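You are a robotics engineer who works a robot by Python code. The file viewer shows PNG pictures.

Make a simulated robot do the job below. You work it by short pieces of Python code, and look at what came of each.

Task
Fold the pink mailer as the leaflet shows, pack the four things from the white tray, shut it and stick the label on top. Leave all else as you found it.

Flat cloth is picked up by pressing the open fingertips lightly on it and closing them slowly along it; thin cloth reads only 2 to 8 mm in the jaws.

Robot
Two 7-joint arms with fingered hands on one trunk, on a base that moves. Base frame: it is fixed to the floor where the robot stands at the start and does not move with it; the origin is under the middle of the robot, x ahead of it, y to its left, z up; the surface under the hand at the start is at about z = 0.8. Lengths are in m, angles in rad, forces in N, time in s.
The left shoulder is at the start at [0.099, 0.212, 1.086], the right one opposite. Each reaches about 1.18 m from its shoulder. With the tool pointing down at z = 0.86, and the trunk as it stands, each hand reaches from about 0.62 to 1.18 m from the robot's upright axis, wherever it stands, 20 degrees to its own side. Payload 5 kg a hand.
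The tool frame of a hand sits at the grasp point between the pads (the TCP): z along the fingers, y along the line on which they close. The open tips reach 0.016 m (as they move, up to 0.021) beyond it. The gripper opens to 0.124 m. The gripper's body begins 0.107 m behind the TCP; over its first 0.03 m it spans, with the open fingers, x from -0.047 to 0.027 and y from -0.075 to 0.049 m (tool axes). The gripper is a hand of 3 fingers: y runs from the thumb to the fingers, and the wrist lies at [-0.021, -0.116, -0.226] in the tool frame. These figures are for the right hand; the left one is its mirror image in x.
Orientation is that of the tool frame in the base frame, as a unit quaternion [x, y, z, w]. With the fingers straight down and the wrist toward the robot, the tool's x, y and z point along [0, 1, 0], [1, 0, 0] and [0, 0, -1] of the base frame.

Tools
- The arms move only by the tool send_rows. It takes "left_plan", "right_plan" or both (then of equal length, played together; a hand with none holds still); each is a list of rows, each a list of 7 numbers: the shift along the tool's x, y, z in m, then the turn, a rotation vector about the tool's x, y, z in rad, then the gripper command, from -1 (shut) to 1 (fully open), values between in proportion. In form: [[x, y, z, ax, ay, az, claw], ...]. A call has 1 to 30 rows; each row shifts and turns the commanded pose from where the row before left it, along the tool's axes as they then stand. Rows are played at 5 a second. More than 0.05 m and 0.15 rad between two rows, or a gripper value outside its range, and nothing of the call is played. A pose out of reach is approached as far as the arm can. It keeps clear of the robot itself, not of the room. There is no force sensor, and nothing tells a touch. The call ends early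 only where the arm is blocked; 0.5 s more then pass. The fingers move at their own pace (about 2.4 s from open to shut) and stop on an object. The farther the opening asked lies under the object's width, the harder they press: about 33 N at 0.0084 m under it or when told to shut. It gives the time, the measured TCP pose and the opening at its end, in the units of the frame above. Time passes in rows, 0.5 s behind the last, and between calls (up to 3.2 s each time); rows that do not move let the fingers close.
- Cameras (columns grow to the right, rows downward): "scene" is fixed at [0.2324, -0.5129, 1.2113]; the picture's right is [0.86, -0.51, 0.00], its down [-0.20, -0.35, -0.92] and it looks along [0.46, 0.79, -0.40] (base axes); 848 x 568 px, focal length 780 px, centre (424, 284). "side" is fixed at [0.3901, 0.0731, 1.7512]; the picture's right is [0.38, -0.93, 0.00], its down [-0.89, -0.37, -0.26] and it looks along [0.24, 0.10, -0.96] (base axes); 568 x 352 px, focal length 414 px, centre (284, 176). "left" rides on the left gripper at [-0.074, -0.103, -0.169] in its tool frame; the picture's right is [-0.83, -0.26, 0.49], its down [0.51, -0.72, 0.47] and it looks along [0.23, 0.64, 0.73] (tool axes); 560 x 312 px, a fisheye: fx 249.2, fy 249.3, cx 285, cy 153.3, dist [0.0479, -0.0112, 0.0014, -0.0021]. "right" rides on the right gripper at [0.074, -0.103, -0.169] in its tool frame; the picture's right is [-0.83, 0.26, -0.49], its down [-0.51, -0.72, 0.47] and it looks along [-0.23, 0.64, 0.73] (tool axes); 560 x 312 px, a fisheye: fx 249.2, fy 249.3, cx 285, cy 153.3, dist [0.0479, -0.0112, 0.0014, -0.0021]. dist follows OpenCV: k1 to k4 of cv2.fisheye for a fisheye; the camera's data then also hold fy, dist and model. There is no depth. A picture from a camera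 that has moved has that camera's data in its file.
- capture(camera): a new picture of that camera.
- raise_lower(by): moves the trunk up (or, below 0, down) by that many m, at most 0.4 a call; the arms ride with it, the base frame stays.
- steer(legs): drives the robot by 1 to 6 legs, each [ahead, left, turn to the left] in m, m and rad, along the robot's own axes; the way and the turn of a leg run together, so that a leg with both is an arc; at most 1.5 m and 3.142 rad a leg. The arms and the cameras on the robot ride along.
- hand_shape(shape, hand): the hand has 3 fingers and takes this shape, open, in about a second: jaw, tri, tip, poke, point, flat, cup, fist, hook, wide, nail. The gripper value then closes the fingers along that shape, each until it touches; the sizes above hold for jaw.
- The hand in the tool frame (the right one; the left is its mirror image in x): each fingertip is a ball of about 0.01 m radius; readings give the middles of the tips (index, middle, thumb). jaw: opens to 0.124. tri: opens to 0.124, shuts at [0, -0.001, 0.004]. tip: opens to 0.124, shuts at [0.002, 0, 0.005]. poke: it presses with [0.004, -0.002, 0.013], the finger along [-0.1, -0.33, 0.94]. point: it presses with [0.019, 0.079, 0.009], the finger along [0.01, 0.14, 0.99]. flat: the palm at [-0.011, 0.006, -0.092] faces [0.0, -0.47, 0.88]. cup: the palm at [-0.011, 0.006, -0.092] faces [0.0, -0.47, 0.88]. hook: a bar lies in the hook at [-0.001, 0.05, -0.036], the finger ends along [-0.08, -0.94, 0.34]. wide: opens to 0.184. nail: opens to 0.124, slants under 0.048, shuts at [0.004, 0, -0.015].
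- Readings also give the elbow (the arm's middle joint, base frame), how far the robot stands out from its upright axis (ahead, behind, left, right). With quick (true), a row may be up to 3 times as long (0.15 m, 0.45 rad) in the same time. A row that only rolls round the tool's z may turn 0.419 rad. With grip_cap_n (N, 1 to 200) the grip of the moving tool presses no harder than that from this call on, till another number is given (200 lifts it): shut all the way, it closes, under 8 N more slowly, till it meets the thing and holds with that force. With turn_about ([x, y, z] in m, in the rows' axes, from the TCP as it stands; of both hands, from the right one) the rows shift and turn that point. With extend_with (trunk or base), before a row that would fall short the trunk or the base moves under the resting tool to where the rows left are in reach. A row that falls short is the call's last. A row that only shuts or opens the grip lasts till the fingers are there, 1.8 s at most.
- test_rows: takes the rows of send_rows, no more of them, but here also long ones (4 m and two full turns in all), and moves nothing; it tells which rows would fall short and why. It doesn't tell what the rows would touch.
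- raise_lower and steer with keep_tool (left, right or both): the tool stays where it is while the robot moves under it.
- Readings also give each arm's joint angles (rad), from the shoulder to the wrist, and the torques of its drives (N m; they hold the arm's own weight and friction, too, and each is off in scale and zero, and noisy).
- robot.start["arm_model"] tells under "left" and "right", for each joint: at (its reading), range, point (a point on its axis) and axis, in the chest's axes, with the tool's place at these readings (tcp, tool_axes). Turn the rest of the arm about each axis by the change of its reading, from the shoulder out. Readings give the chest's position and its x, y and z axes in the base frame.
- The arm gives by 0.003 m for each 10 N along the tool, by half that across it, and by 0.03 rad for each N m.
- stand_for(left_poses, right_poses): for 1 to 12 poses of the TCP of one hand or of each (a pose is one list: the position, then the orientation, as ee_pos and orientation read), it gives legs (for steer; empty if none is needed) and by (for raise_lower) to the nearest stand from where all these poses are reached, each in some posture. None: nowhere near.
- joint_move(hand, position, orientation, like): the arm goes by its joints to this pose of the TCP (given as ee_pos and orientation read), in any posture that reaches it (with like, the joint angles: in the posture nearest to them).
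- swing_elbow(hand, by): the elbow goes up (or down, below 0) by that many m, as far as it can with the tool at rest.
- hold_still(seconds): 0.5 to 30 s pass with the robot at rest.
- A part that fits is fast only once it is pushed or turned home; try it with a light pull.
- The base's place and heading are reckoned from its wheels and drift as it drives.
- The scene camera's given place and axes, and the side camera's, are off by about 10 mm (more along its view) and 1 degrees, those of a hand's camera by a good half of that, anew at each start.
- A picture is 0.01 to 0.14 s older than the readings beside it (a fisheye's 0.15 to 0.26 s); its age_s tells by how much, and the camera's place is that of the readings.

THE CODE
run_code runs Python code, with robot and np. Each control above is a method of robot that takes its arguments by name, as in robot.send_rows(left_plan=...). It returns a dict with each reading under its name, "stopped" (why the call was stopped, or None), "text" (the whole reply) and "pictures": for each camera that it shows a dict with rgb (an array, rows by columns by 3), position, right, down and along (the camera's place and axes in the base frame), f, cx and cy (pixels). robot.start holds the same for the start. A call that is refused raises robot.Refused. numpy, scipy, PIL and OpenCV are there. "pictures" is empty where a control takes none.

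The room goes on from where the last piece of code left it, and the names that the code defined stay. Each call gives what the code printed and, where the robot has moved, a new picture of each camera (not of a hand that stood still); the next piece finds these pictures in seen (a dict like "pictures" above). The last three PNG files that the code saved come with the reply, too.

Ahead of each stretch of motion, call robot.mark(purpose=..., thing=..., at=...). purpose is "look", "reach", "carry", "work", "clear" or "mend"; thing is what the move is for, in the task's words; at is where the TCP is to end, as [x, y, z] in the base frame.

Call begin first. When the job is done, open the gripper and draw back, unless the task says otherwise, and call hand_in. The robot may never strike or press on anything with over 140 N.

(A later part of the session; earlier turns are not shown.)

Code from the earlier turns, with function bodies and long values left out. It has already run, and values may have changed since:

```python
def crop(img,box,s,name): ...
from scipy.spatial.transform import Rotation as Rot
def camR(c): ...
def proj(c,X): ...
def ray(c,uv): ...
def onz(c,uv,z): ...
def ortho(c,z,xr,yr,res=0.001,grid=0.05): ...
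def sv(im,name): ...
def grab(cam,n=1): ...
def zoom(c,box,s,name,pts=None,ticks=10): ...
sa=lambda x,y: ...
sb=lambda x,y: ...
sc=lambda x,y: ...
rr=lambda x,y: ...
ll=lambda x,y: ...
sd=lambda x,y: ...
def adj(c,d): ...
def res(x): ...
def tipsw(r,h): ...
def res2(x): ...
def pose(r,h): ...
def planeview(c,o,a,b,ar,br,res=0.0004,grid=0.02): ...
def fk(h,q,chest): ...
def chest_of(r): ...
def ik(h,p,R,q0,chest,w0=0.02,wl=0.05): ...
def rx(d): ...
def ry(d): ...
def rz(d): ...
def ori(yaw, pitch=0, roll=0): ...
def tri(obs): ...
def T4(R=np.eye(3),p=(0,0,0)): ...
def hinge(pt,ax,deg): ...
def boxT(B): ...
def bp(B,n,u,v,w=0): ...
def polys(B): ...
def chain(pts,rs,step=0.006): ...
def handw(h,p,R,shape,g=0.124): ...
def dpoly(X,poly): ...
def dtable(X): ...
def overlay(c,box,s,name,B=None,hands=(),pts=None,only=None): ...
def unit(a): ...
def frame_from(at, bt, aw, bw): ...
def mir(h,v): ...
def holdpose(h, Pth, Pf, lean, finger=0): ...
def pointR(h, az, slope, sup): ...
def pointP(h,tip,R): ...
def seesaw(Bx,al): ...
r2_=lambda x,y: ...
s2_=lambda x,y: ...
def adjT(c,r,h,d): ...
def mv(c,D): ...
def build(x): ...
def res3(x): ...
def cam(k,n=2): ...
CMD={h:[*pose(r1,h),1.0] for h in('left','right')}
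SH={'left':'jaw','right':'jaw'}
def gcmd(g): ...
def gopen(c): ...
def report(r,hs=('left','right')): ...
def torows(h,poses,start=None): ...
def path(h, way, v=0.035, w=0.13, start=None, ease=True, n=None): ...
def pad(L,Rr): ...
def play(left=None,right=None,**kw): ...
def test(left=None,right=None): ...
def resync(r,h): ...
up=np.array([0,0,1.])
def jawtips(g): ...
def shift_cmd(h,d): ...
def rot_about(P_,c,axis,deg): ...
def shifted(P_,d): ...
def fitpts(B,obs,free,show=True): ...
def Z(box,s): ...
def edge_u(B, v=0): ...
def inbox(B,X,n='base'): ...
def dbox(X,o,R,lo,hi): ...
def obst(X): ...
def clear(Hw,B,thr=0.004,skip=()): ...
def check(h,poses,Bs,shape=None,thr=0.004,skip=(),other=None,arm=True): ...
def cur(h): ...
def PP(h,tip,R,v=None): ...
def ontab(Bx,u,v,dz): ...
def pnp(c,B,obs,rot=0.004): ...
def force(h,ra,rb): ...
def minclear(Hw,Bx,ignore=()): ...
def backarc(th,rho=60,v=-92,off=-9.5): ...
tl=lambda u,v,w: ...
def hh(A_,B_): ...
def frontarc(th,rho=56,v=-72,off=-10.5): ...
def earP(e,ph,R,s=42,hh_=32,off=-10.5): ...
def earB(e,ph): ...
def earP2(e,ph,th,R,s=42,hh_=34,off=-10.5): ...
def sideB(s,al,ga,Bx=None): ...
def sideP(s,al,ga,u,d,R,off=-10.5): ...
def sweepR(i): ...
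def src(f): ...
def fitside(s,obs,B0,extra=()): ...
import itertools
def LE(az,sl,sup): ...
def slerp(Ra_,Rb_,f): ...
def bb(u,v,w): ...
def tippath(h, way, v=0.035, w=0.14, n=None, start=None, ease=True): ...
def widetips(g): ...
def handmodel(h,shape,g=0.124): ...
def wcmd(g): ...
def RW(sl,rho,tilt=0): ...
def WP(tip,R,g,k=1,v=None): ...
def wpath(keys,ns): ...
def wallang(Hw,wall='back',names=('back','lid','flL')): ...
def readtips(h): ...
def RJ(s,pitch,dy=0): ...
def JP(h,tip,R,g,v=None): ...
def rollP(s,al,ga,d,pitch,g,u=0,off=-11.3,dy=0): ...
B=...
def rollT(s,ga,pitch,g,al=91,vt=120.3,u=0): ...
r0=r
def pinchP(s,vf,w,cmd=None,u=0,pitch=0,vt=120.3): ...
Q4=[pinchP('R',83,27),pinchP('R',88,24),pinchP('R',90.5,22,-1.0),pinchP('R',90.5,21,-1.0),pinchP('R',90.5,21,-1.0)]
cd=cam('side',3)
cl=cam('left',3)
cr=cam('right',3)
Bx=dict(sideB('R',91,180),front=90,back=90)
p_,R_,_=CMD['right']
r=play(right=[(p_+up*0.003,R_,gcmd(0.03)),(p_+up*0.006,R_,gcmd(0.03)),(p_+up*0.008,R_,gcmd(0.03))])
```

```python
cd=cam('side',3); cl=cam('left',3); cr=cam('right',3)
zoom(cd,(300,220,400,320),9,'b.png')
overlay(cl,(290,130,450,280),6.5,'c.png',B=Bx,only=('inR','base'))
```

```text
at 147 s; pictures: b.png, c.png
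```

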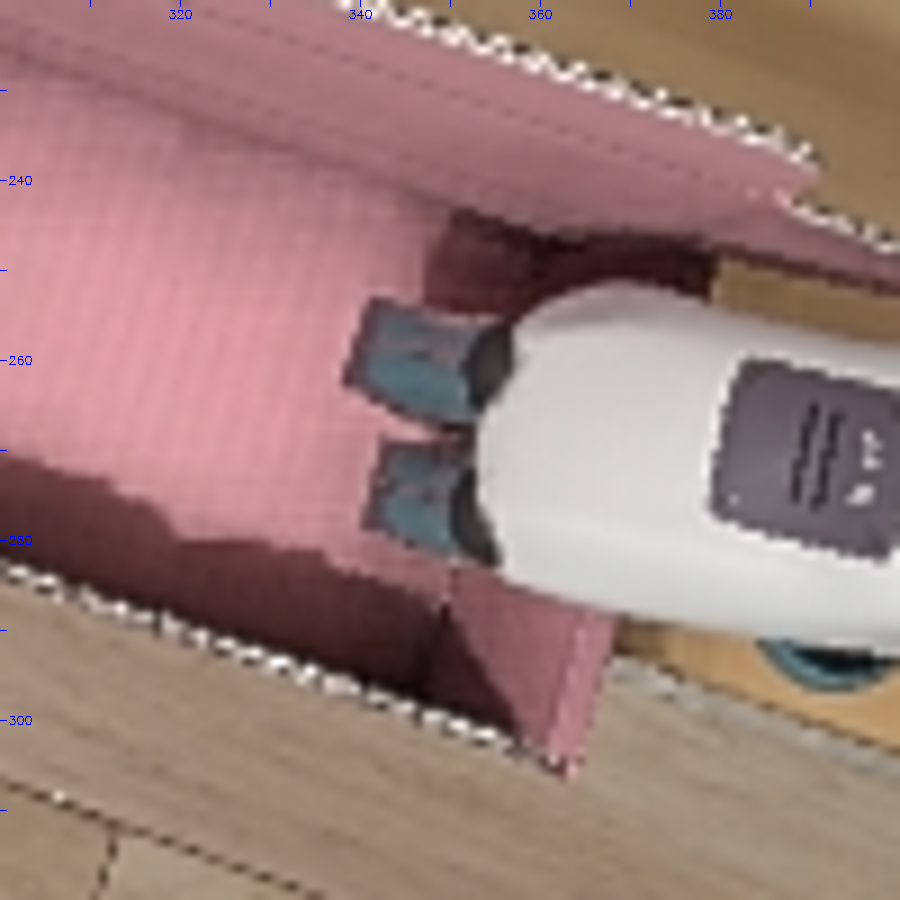

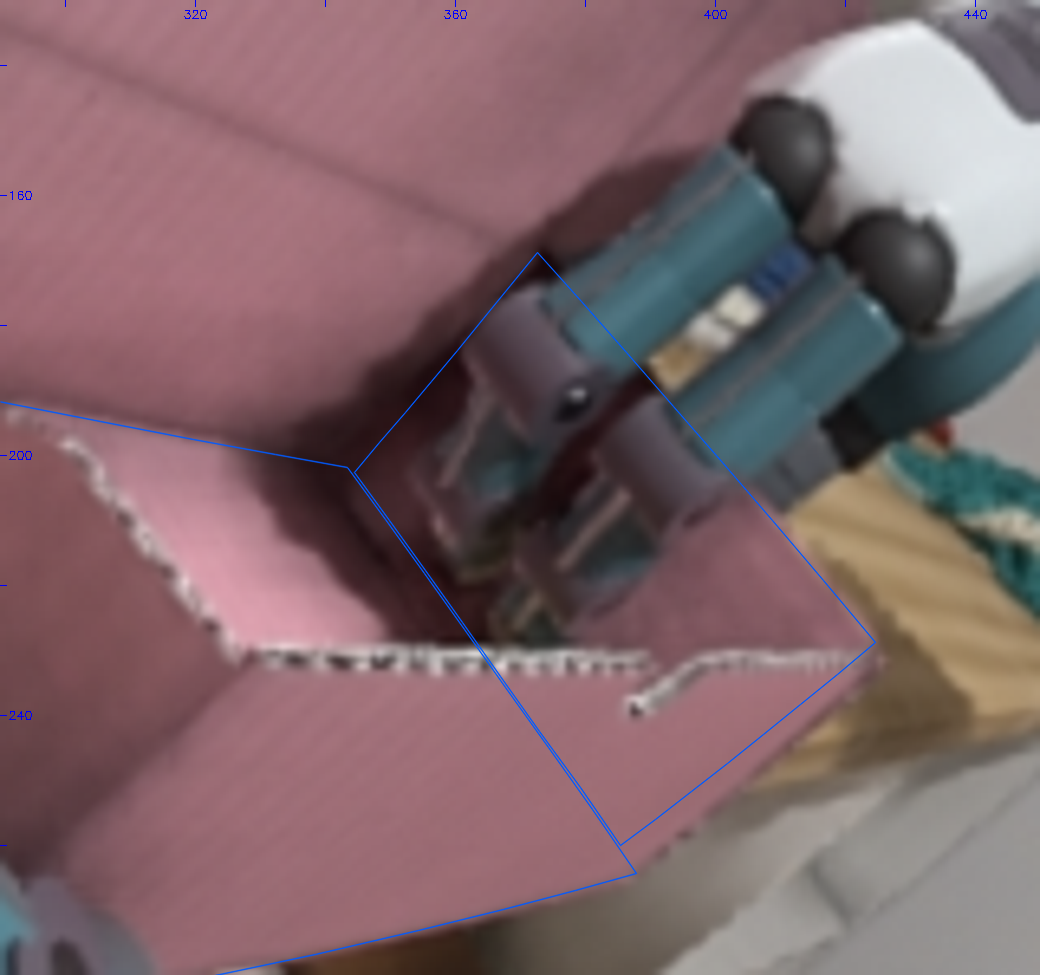

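```python
print(edge_u(B,-105),edge_u(B,105),edge_u(B,243))
def turnB(Bx,deg,piv):
    c=bp(Bx,'base',*piv); o=c+rz(deg)@(bp(Bx,'base',0,0)-c); return dict(Bx,x=o[0],y=o[1],yaw=Bx['yaw']+deg)
B.update(front=90,back=90,outR=91,topR=90,inR=90,efR=90,ebR=90)
B0=dict(B); B1=turnB(B,8,(0,105)); print(edge_u(B1,-105),edge_u(B1,105),edge_u(B1,243))
B=B1
PR=pinchP('R',90.5,26,-1.0); Hp=handw('right',PR[0],PR[1],'jaw',0.008); Vp=np.concatenate(list(Hp.values()))
out=[]; q0=np.array(r['left_joint angles'])
for az,sl,sup in itertools.product((-30,-45,-60,-75),(40,55,70),(-90,-60,-30,0)):
    R=pointR('left',az,sl,sup); P_=PP('left',bb(-42,-102.5,84),R); Hw=handw('left',P_[0],R,'point')
    m=minclear(Hw,B,('index/topR','index/inR','index/efR','index/outR','index/front'))
    V=np.concatenate(list(Hw.values())); d=(np.linalg.norm(V[:,None,:3]-Vp[None,:,:3],axis=-1)-V[:,None,3]-Vp[None,:,3]).min()*1000
    if min(m[0],d)>3:
        q,ep,er,pts=ik('left',P_[0],R,q0,chest_of(r),w0=0.05,wl=0.02)
        out.append((round(min(m[0],d),1),m,round(d),az,sl,sup,round(np.degrees(Rot.from_matrix(CMD['left'][1].T@R).magnitude())),np.round(q,2).tolist(),round(ep,4)))
for o in sorted(out,reverse=True)[:16]: print(o)
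B=B0
```

```text
-28.51346894971153 -23.504522898474153 -20.212929779089553
-58.4539859416045 -23.815349053521064 -1.0528162413518825
(np.float64(24.9), (30, None), 25, -30, 40, 0, 59, [1.21, -0.01, -0.87, 2.16, -0.39, -1.96, 1.94], np.float64(0.0))
(np.float64(24.9), (25.9, 'thumb/outR'), 25, -30, 40, -30, 47, [1.05, 0.12, -0.83, 2.27, -0.44, -1.61, 1.47], np.float64(0.0))
(np.float64(23.5), (30, None), 24, -45, 40, 0, 46, [1.22, 0.15, -0.82, 2.27, -0.09, -1.82, 1.87], np.float64(0.0))
(np.float64(23.5), (25.7, 'thumb/front'), 23, -45, 40, -30, 36, [1.04, 0.27, -0.73, 2.33, -0.1, -1.42, 1.36], np.float64(0.0))
(np.float64(22.8), (29.8, 'thumb/outR'), 23, -30, 55, -30, 54, [1.44, 0.23, -1.01, 2.23, -0.01, -1.98, 1.69], np.float64(0.0))
(np.float64(22.5), (30, None), 23, -30, 55, 0, 67, [2.03, 0.26, -1.45, 2.07, 0.72, -2.0, 2.77], np.float64(0.0))
(np.float64(22.3), (25.9, 'thumb/front'), 22, -30, 55, -60, 55, [1.35, 0.42, -0.94, 2.32, 0.07, -1.62, 1.21], np.float64(0.0))
(20.8, (20.8, 'thumb/front'), 25, -30, 40, -60, 52, [0.96, 0.28, -0.73, 2.32, -0.26, -1.24, 1.01], np.float64(0.0))
(np.float64(18.3), (30, None), 18, -45, 55, 0, 56, [1.68, 0.3, -1.11, 2.18, 0.43, -2.0, 2.23], np.float64(0.0))
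(np.float64(18.0), (30, None), 18, -45, 55, -30, 45, [1.41, 0.38, -0.93, 2.3, 0.2, -1.74, 1.54], np.float64(0.0))
(np.float64(16.6), (30, None), 17, -60, 40, 0, 35, [1.25, 0.33, -0.77, 2.31, 0.24, -1.62, 1.8], np.float64(0.0))
(np.float64(15.5), (30, None), 16, -30, 70, -30, 63, [1.92, 0.33, -1.31, 2.13, 0.66, -2.0, 2.07], np.float64(0.0))
(np.float64(15.4), (30, None), 15, -30, 70, 0, 77, [2.16, 0.22, -1.48, 1.92, 1.04, -2.0, 2.7], np.float64(0.0))
(np.float64(14.6), (30, None), 15, -30, 70, -60, 61, [1.68, 0.46, -1.09, 2.24, 0.49, -1.79, 1.37], np.float64(0.0))
(14.2, (14.2, 'middle/front'), 16, -60, 40, -30, 29, [1.1, 0.45, -0.67, 2.31, 0.29, -1.19, 1.26], np.float64(0.0))
(13.6, (13.6, 'middle/front'), 17, -45, 55, -60, 52, [1.34, 0.56, -0.85, 2.31, 0.35, -1.33, 1.04], np.float64(0.0))
at 147 s; pictures: none, as the robot has not moved
```

```python
robot.mark(purpose='work',thing='right side wall of the pink mailer (press the inner wall against the ears)',at=PR[0].tolist())
P_=pinchP('R',90.5,27,-1.0,vt=119.5)
r=play(right=[P_,P_]); print(np.round(inbox(B,tipsw(r,'right')),1))
Rb_=rz(B['yaw']); p_,R_,_=CMD['left']; RP=pointR('left',-45,55,-45)
La=path('left',[(p_+Rb_@np.array([0,0.006,0.002]),R_,wcmd(0.16),0.004),(p_+Rb_@np.array([-0.008,0.040,0.012]),R_,wcmd(0.165),0.02),(p_+Rb_@np.array([-0.05,0.048,0.035]),slerp(R_,RP,0.15),wcmd(0.165),0.025)])
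check('left',La[1:],dict(B,front=88,back=87),thr=0.008); check('left',La[-1:],dict(B,front=88,back=87),shape='point',thr=0.015); print(len(La))
```

```text
right p [ 0.4704 -0.0807  0.8341] err mm [2.3 0.7 0.6] deg [-0.   0.2  0.1] w 0.0222 q [ 1.76  0.67 -0.98  1.65  1.69 -1.43 -0.77] tq [59.13, 6.13, 18.98, 6.2, 0.72, 0.54, 0.02]
t 148.3 stopped None chest [-0.1928, -0.0008, 1.097]
[[ -10.9  -77.7   26.8]
 [  14.6  -76.7   27.3]
 [  -2.6 -120.1   28.7]]
left 6 {'index/flL': (-3.9, 3), 'index/back': (8.0, 1), 'index/ebL': (8.0, 1)}
   q range [ 0.95  0.97 -0.61  1.99  1.33 -0.37  0.61] [ 1.06  1.13 -0.47  2.16  1.67 -0.33  0.96]
left 1 {}
   q range [ 0.96  1.15 -0.5   2.16  1.33 -0.36  0.97] [ 0.96  1.15 -0.5   2.16  1.33 -0.36  0.97]
7
at 148 s; pictures: scene, right, side
```

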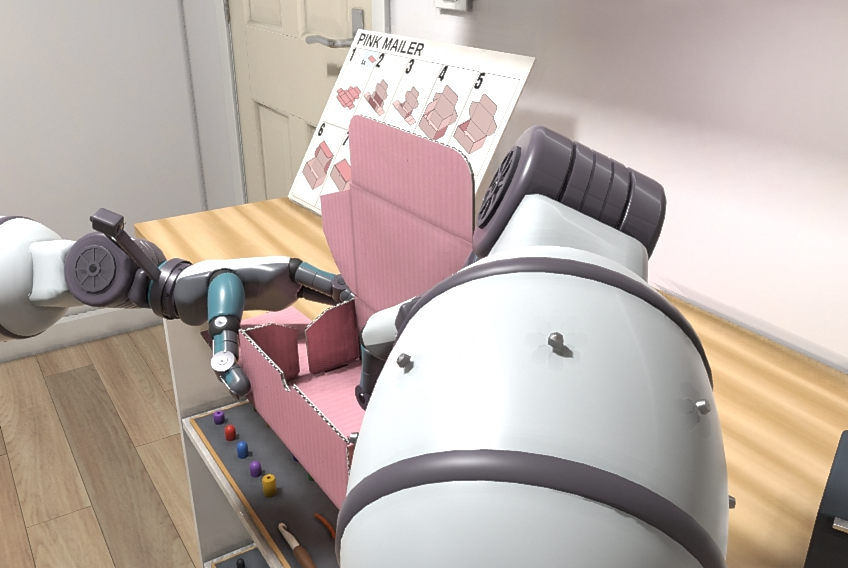

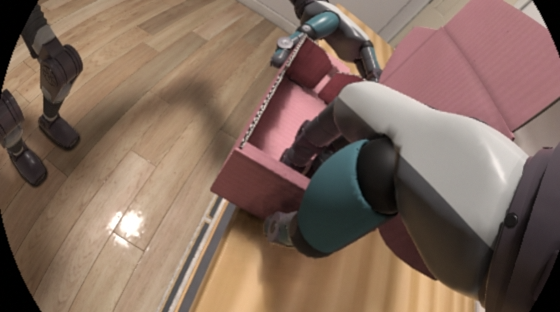

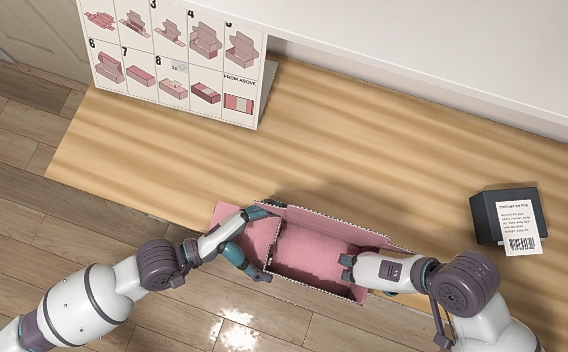

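```python
r=play(right=[P_,P_,P_]); print(np.round(inbox(B,tipsw(r,'right')),1))
```

```text
right p [ 0.469  -0.0826  0.8314] err mm [ 0.9 -1.2 -2.1] deg [-0.1  0.3 -0.2] w 0.0156 q [ 1.75  0.67 -0.98  1.65  1.69 -1.43 -0.77] tq [59.43, 1.39, 19.55, 9.58, 1.57, 1.68, 0.1]
t 149.2 stopped None chest [-0.1928, -0.0008, 1.097]
[[ -11.   -89.    26.5]
 [  13.4  -87.6   27.5]
 [  -3.9 -111.6   28.5]]
at 149 s; pictures: scene, right, left, side
```

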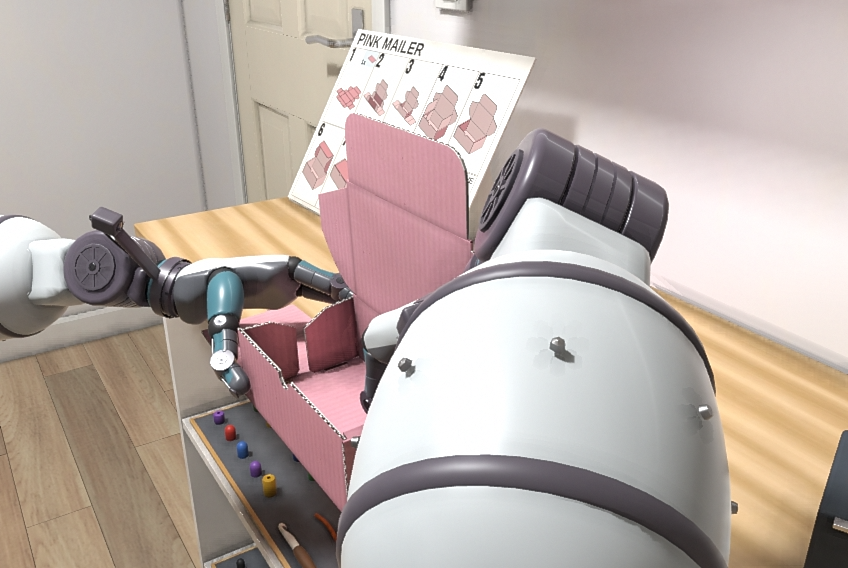

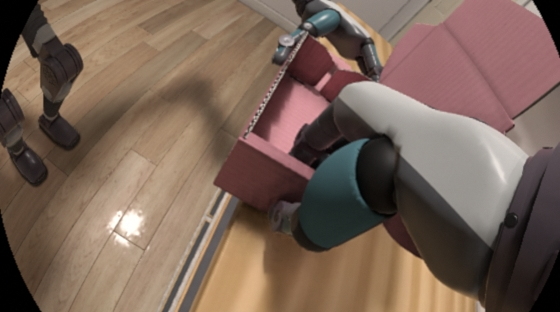

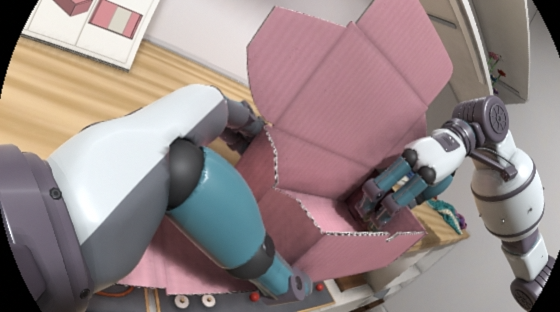

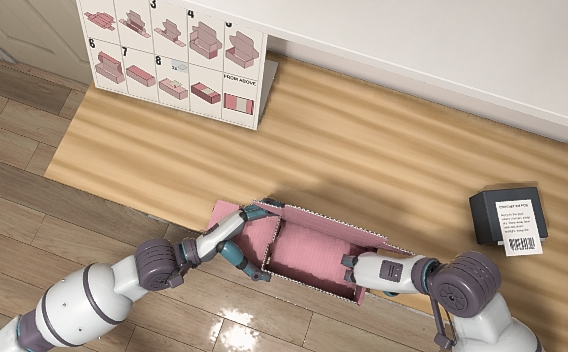

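```python
La=path('left',[(p_+Rb_@np.array([0,0.006,0.0]),R_,wcmd(0.16),0.004),(p_+Rb_@np.array([-0.004,0.044,0.001]),R_,wcmd(0.165),0.02),(p_+Rb_@np.array([-0.042,0.052,0.006]),slerp(R_,RP,0.05),wcmd(0.165),0.025),(p_+Rb_@np.array([-0.055,0.052,0.04]),slerp(R_,RP,0.2),wcmd(0.165),0.025)])
check('left',La[1:],dict(B,front=88,back=88,y=B['y']+0.004),thr=0.006)
robot.mark(purpose='reach',thing='top of the right side wall of the pink mailer',at=PP('left',bp(B1,'base',-42,-102.5,84),RP)[0].tolist())
r=play(left=La)
r=robot.hand_shape(shape='point',hand='left'); SH['left']='point'; CMD['left'][2]=1.0; report(r); print(np.round(inbox(B,tipsw(r,'right')),1))
```

```text
left 7 {'index/flL': (3.6, 0)}
   q range [ 0.92  0.97 -0.61  1.98  1.27 -0.43  0.55] [ 1.06  1.13 -0.42  2.19  1.72 -0.3   1.01]
left p [0.3992 0.1628 0.8761] err mm [-0.4 -0.4 -1.1] deg [-0.1  0.3 -0. ] w 0.1644 q [ 1.    1.2  -0.54  2.19  1.24 -0.35  1.07] tq [19.07, 26.56, 20.43, 6.63, -0.07, 2.07, -0.16]
t 151.3 stopped None chest [-0.1928, -0.0007, 1.0967]
left p [0.3993 0.1627 0.8757] err mm [-0.3 -0.5 -1.5] deg [-0.1  0.3 -0. ] w 0.0 q [ 1.    1.2  -0.54  2.19  1.25 -0.35  1.06] tq [18.83, 25.57, 21.08, 6.78, -0.06, 2.28, -0.2]
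right p [ 0.47   -0.0808  0.8327] err mm [ 1.9  0.6 -0.8] deg [-0.   0.2  0. ] w 0.015 q [ 1.75  0.67 -0.98  1.65  1.69 -1.43 -0.77] tq [60.36, 5.8, 18.67, 6.08, 0.69, 0.82, -0.01]
t 152.9 stopped None chest [-0.1928, -0.0008, 1.0967]
[[ -11.3  -85.7   27.8]
 [  13.4  -85.9   28.1]
 [  -2.5 -110.1   29.9]]
at 153 s; pictures: scene, left, side
```

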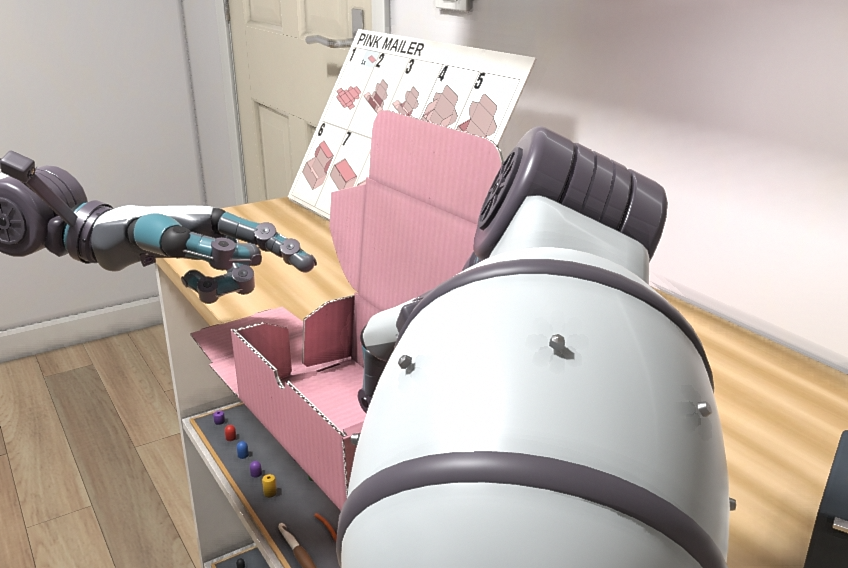

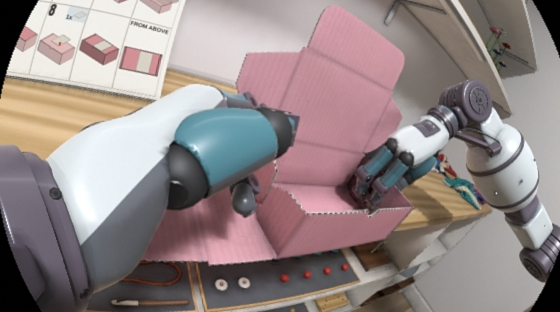

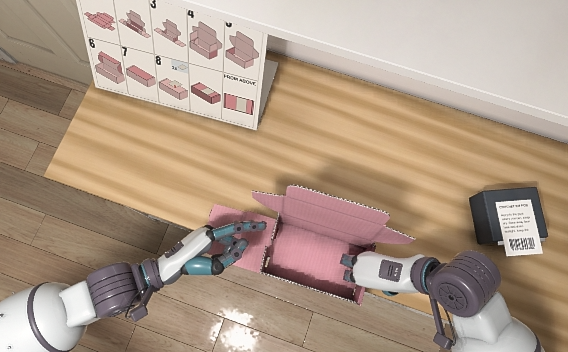

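```python
cd=cam('side',3); cl=cam('left',3); cr=cam('right',3); cs=cam('scene',2)
overlay(cd,(220,180,420,320),5.4,'b.png',B=B)
overlay(cs,(170,250,430,550),3.6,'a.png',B=B)
overlay(cr,(180,0,400,240),4.4,'c.png',B=B)
```

```text
at 153 s; pictures: b.png, a.png, c.png
```

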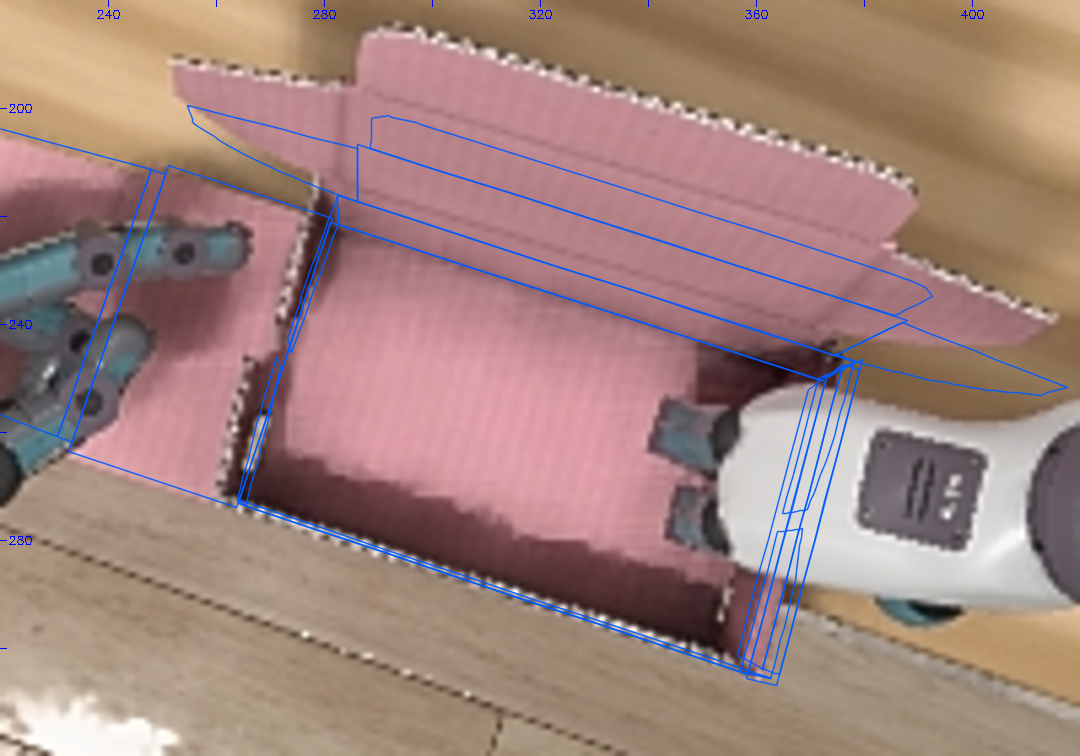

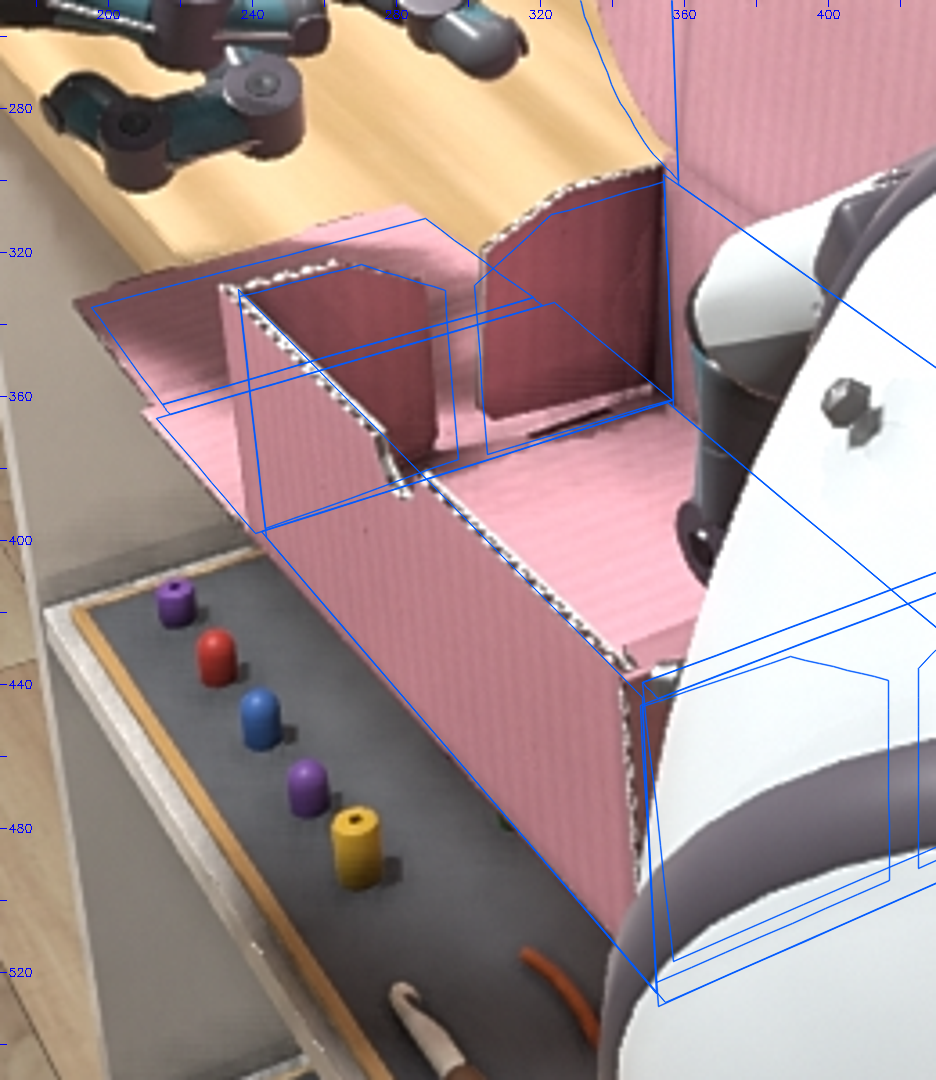

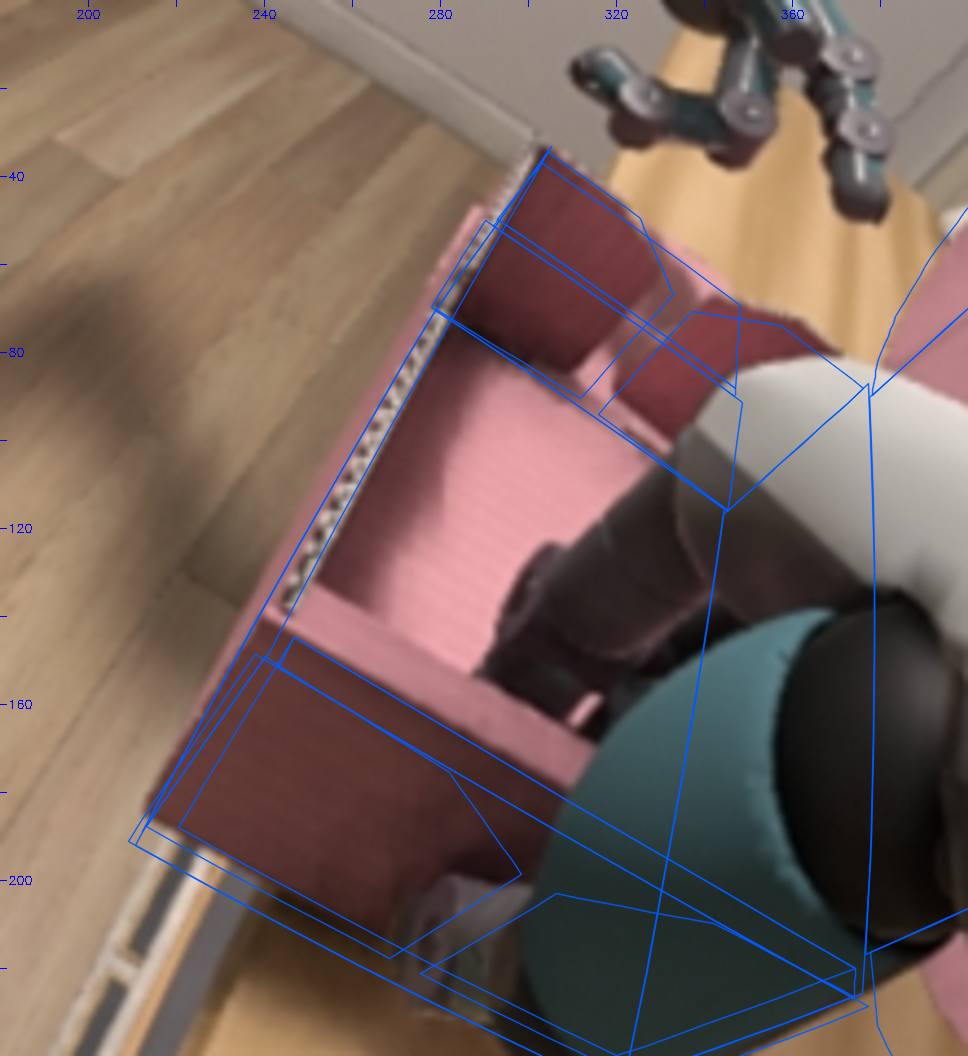

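```python
za=Z((170,250),3.6); zb=Z((220,180),5.4); zr=Z((180,0),4.4)
B=fitpts(B,[(cs,'front',(-134.5,-105),za(634,668)),(cs,'front',(-134.5,105),za(224,288)),(cs,'back',(134.7,105),za(664,166)),(cs,'inL',(-55.5,258.5),za(73,300)),(cs,'outL',(-63,182),za(141,412)),(cs,'base',(32.3,102),za(570,423)),
 (cd,'front',(-134.5,105),zb(224,494)),(cd,'back',(134.7,105),zb(319,178)),(cd,'base',(-32.3,-102),zb(724,603)),(cr,'outR',(-63,-108.5),zr(146,812)),(cr,'outR',(-63,-182),zr(267,608))],['x','y','yaw','front','back','outR'])
print(np.round(inbox(B,tipsw(r,'right')),1))
overlay(cr,(220,110,340,200),8,'c.png',B=dict(B,topR=65,inR=116),only=('outR','topR','front'))
overlay(cs,(320,410,380,460),16,'a.png',B=dict(B,topR=65,inR=116),only=('outR','topR','front'))
```

```text
{'x': 0.463, 'y': 0.0311, 'yaw': 4.3, 'front': 91.8, 'back': 84.9, 'outR': 92.0} res [2.5 3.  1.6 0.1 1.1 2.2 1.1 0.3 2.3 1.3 1.5]
[[ -10.5  -93.4   27.8]
 [  14.2  -93.8   28.1]
 [  -1.9 -117.9   29.9]]
at 153 s; pictures: c.png, a.png
```

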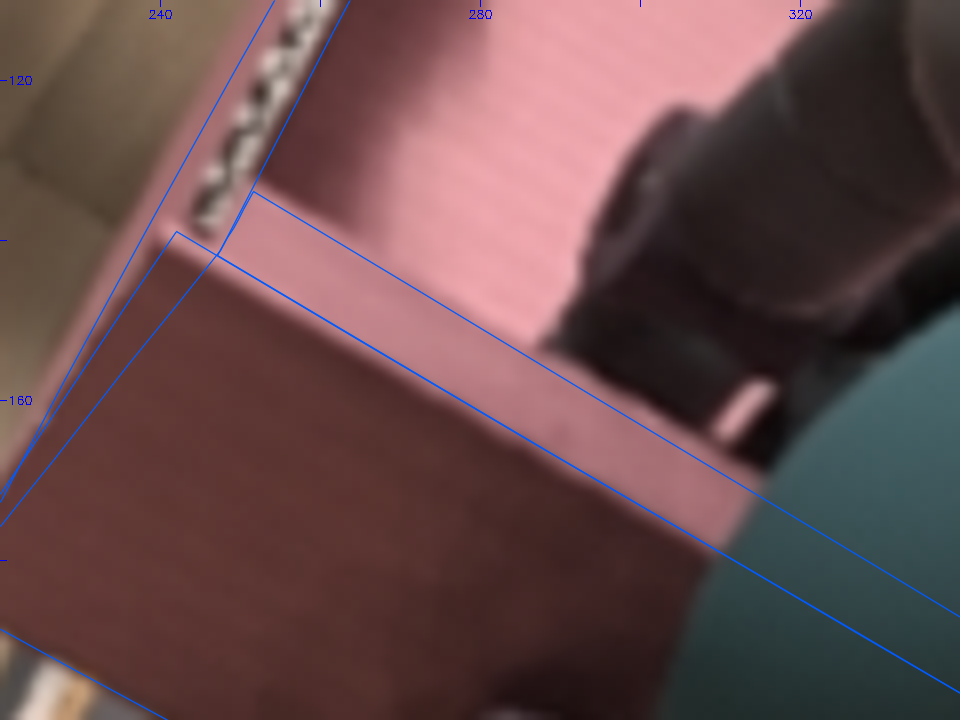

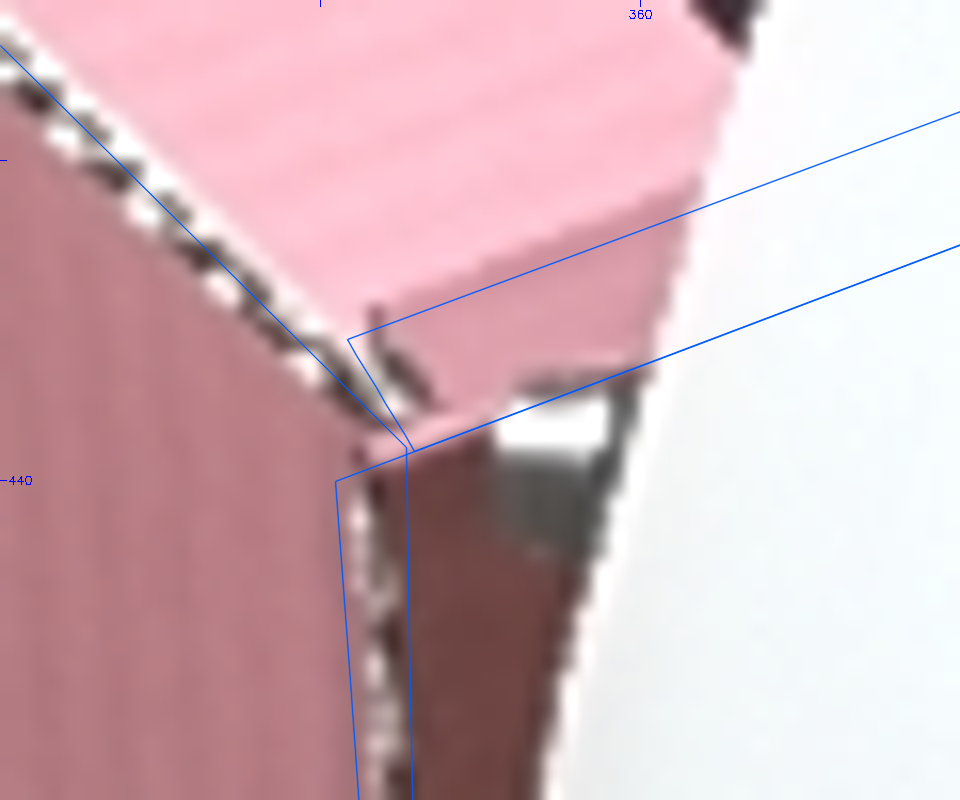

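```python
B.update(topR=68,inR=113); B0=dict(B); B1=turnB(B0,7.5,(0,105)); print(edge_u(B1,-105),edge_u(B1,105),edge_u(B1,243))
c_=bp(B0,'base',0,105); p_,R_,g_=CMD['right']
Ra=[(c_+rz(a)@(p_-c_)+up*0.001,rz(a)@R_,g_) for a in 7.5*np.array([0.12,0.35,0.65,0.88,1.0])]
B=B1
La=tippath('left',[PP('left',bb(-15,80,125),slerp(CMD['left'][1],RP,0.3)),PP('left',bb(-45,-50,125),slerp(CMD['left'][1],RP,0.85)),PP('left',bb(-43,-102.5,112),RP,0.025),PP('left',bb(-43,-102.5,92),RP,0.012)])
La,Ra=pad(La,Ra)
check('left',La,B1,thr=0.012,other=[handw('right',p[0],p[1],'jaw',0.006) for p in Ra]); check('left',La[:4],B0,thr=0.012)
robot.mark(purpose='reach',thing='top of the right side wall of the pink mailer',at=La[-1][0].tolist())
r=play(left=La,right=Ra); print(np.round(inbox(B,tipsw(r,'right')),1),np.round(inbox(B,tipsw(r,'left')[0]),1))
cd=cam('side',3); cr=cam('right',3); cl=cam('left',3)
overlay(cd,(240,170,440,320),5.4,'b.png',B=B,pts=tipsw(r,'left')[:1])
overlay(cr,(180,60,380,240),5,'c.png',B=B,pts=np.array([tipsw(r,'left')[0],tipsw(r,'left')[0]-up*0.0105]))
```

```text
-55.72230535962443 -21.46468235483708 1.0474699054518224
left 11 {'index/other': (7.1, 7), 'index/topR': (5.1, 10), 'index/inR': (5.1, 10), 'index/efR': (10.6, 10), 'index/outR': (7.4, 10)}
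   q range [ 0.99  0.52 -0.95  2.24  0.29 -1.56  1.19] [ 1.46  1.16 -0.47  2.42  1.07 -0.47  1.38]
left 4 {}
   q range [ 0.99  0.89 -0.59  2.24  0.65 -1.05  1.19] [ 1.19  1.16 -0.47  2.41  1.07 -0.47  1.37]
left p [ 0.3837 -0.062   0.864 ] err mm [0.8 0.  0.2] deg [-0.4 -0.1  0.2] w 0.0 q [ 1.42  0.52 -0.93  2.33  0.28 -1.53  1.36] tq [27.91, 1.57, 16.37, 7.96, -1.11, 1.38, 0.02]
right p [ 0.4976 -0.0786  0.8334] err mm [ 1.3 -0.7 -1.1] deg [-0.   0.2  0.2] w 0.0139 q [ 1.8   0.6  -1.    1.51  1.74 -1.5  -0.95] tq [63.15, 4.54, 18.29, 7.16, 0.79, 0.67, -0.13]
t 155.6 stopped None chest [-0.193, -0.0012, 1.0992]
[[ -11.1  -95.4   28. ]
 [  12.7  -95.5   29.2]
 [  -3.5 -118.9   29. ]] [ -41.3 -102.8   92.8]
at 156 s; pictures: scene, right, left, side, b.png, c.png
```

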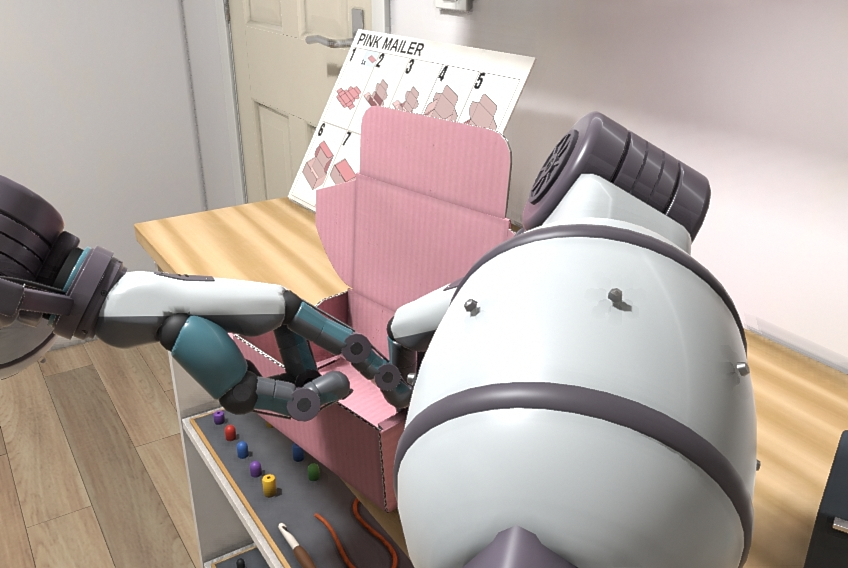

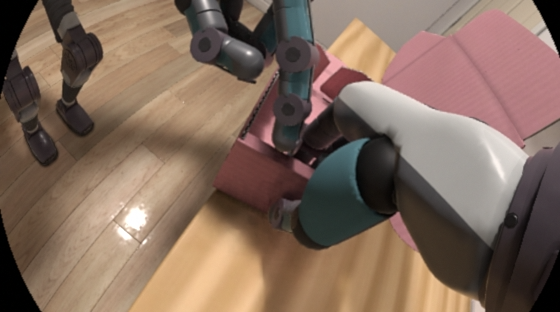

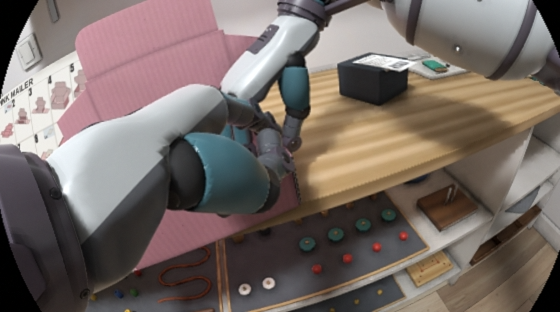

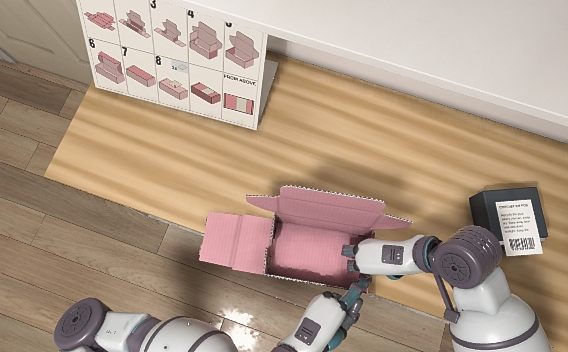

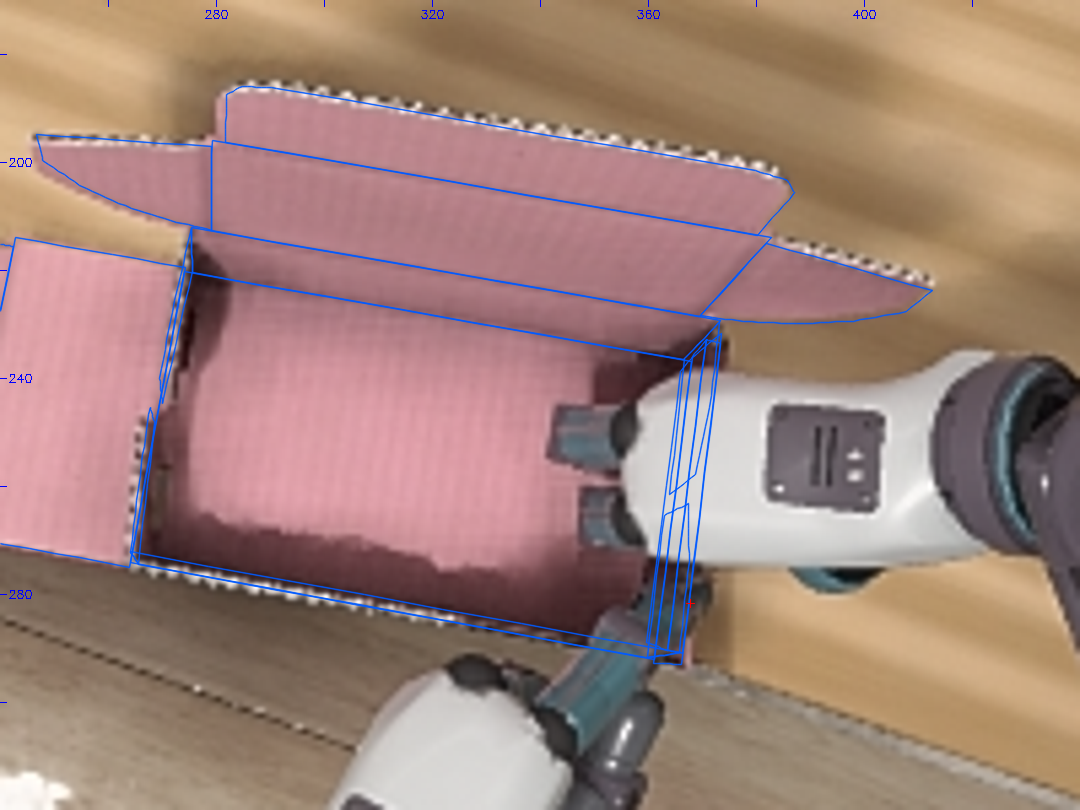

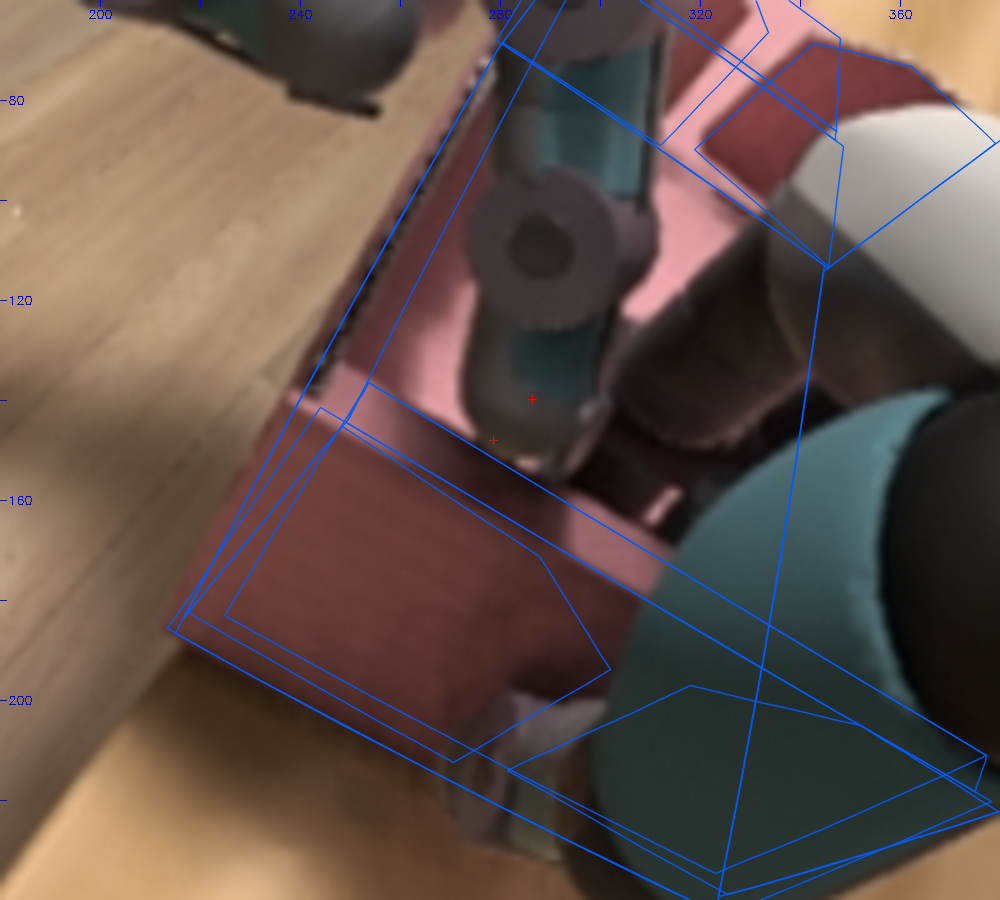

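```python
r0=r
Lp=[PP('left',bb(-43,-102.5,w),RP) for w in(87,83,79,75,73)]
robot.mark(purpose='work',thing='top of the right side wall of the pink mailer (press the tabs into their slots)',at=Lp[-1][0].tolist())
r=play(left=Lp); print(force('left',r0,r),np.round(inbox(B,tipsw(r,'right')),1),np.round(inbox(B,tipsw(r,'left')[0]),1))
r1=r
r=play(right=[tuple(CMD['right'])]*3,grip_cap_n=9); print(force('left',r0,r),np.round(inbox(B,tipsw(r,'right')),1),np.round(inbox(B,tipsw(r,'left')[0]),1))
cd=cam('side',3); cr=cam('right',3)
overlay(cd,(240,170,440,320),5.4,'b.png',B=B)
overlay(cr,(180,60,380,240),5,'c.png',B=B,only=('outR','topR'))
```

```text
left p [ 0.3849 -0.0618  0.85  ] err mm [2.  0.2 5.2] deg [-0.3 -1.7  0.2] w 0.0 q [ 1.4   0.54 -0.96  2.34  0.22 -1.48  1.37] tq [21.35, 5.83, 10.93, 4.76, 0.15, -1.04, -0.22]
t 157.1 stopped None chest [-0.1926, -0.0008, 1.0976]
[ 1.  -3.6  8.7] [[ -11.5  -93.4   29. ]
 [  12.3  -93.5   29.3]
 [  -4.1 -117.1   30.2]] [ -38.7 -103.6   83.7]
right p [ 0.4973 -0.0774  0.8335] err mm [ 1.   0.5 -1. ] deg [-0.   0.1  0.2] w 0.0133 q [ 1.8   0.6  -1.    1.51  1.74 -1.5  -0.95] tq [64.52, 4.97, 20.39, 7.11, 1.11, 0.55, 0.11]
t 158.3 stopped None chest [-0.1929, -0.0009, 1.0976]
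[ 3.1 -4.4 11.2] [[ -11.1  -93.8   28.1]
 [  14.3  -92.2   28.8]
 [  -2.8 -119.    29.6]] [ -39.2 -103.3   84. ]
at 158 s; pictures: scene, left, side, b.png, c.png
```

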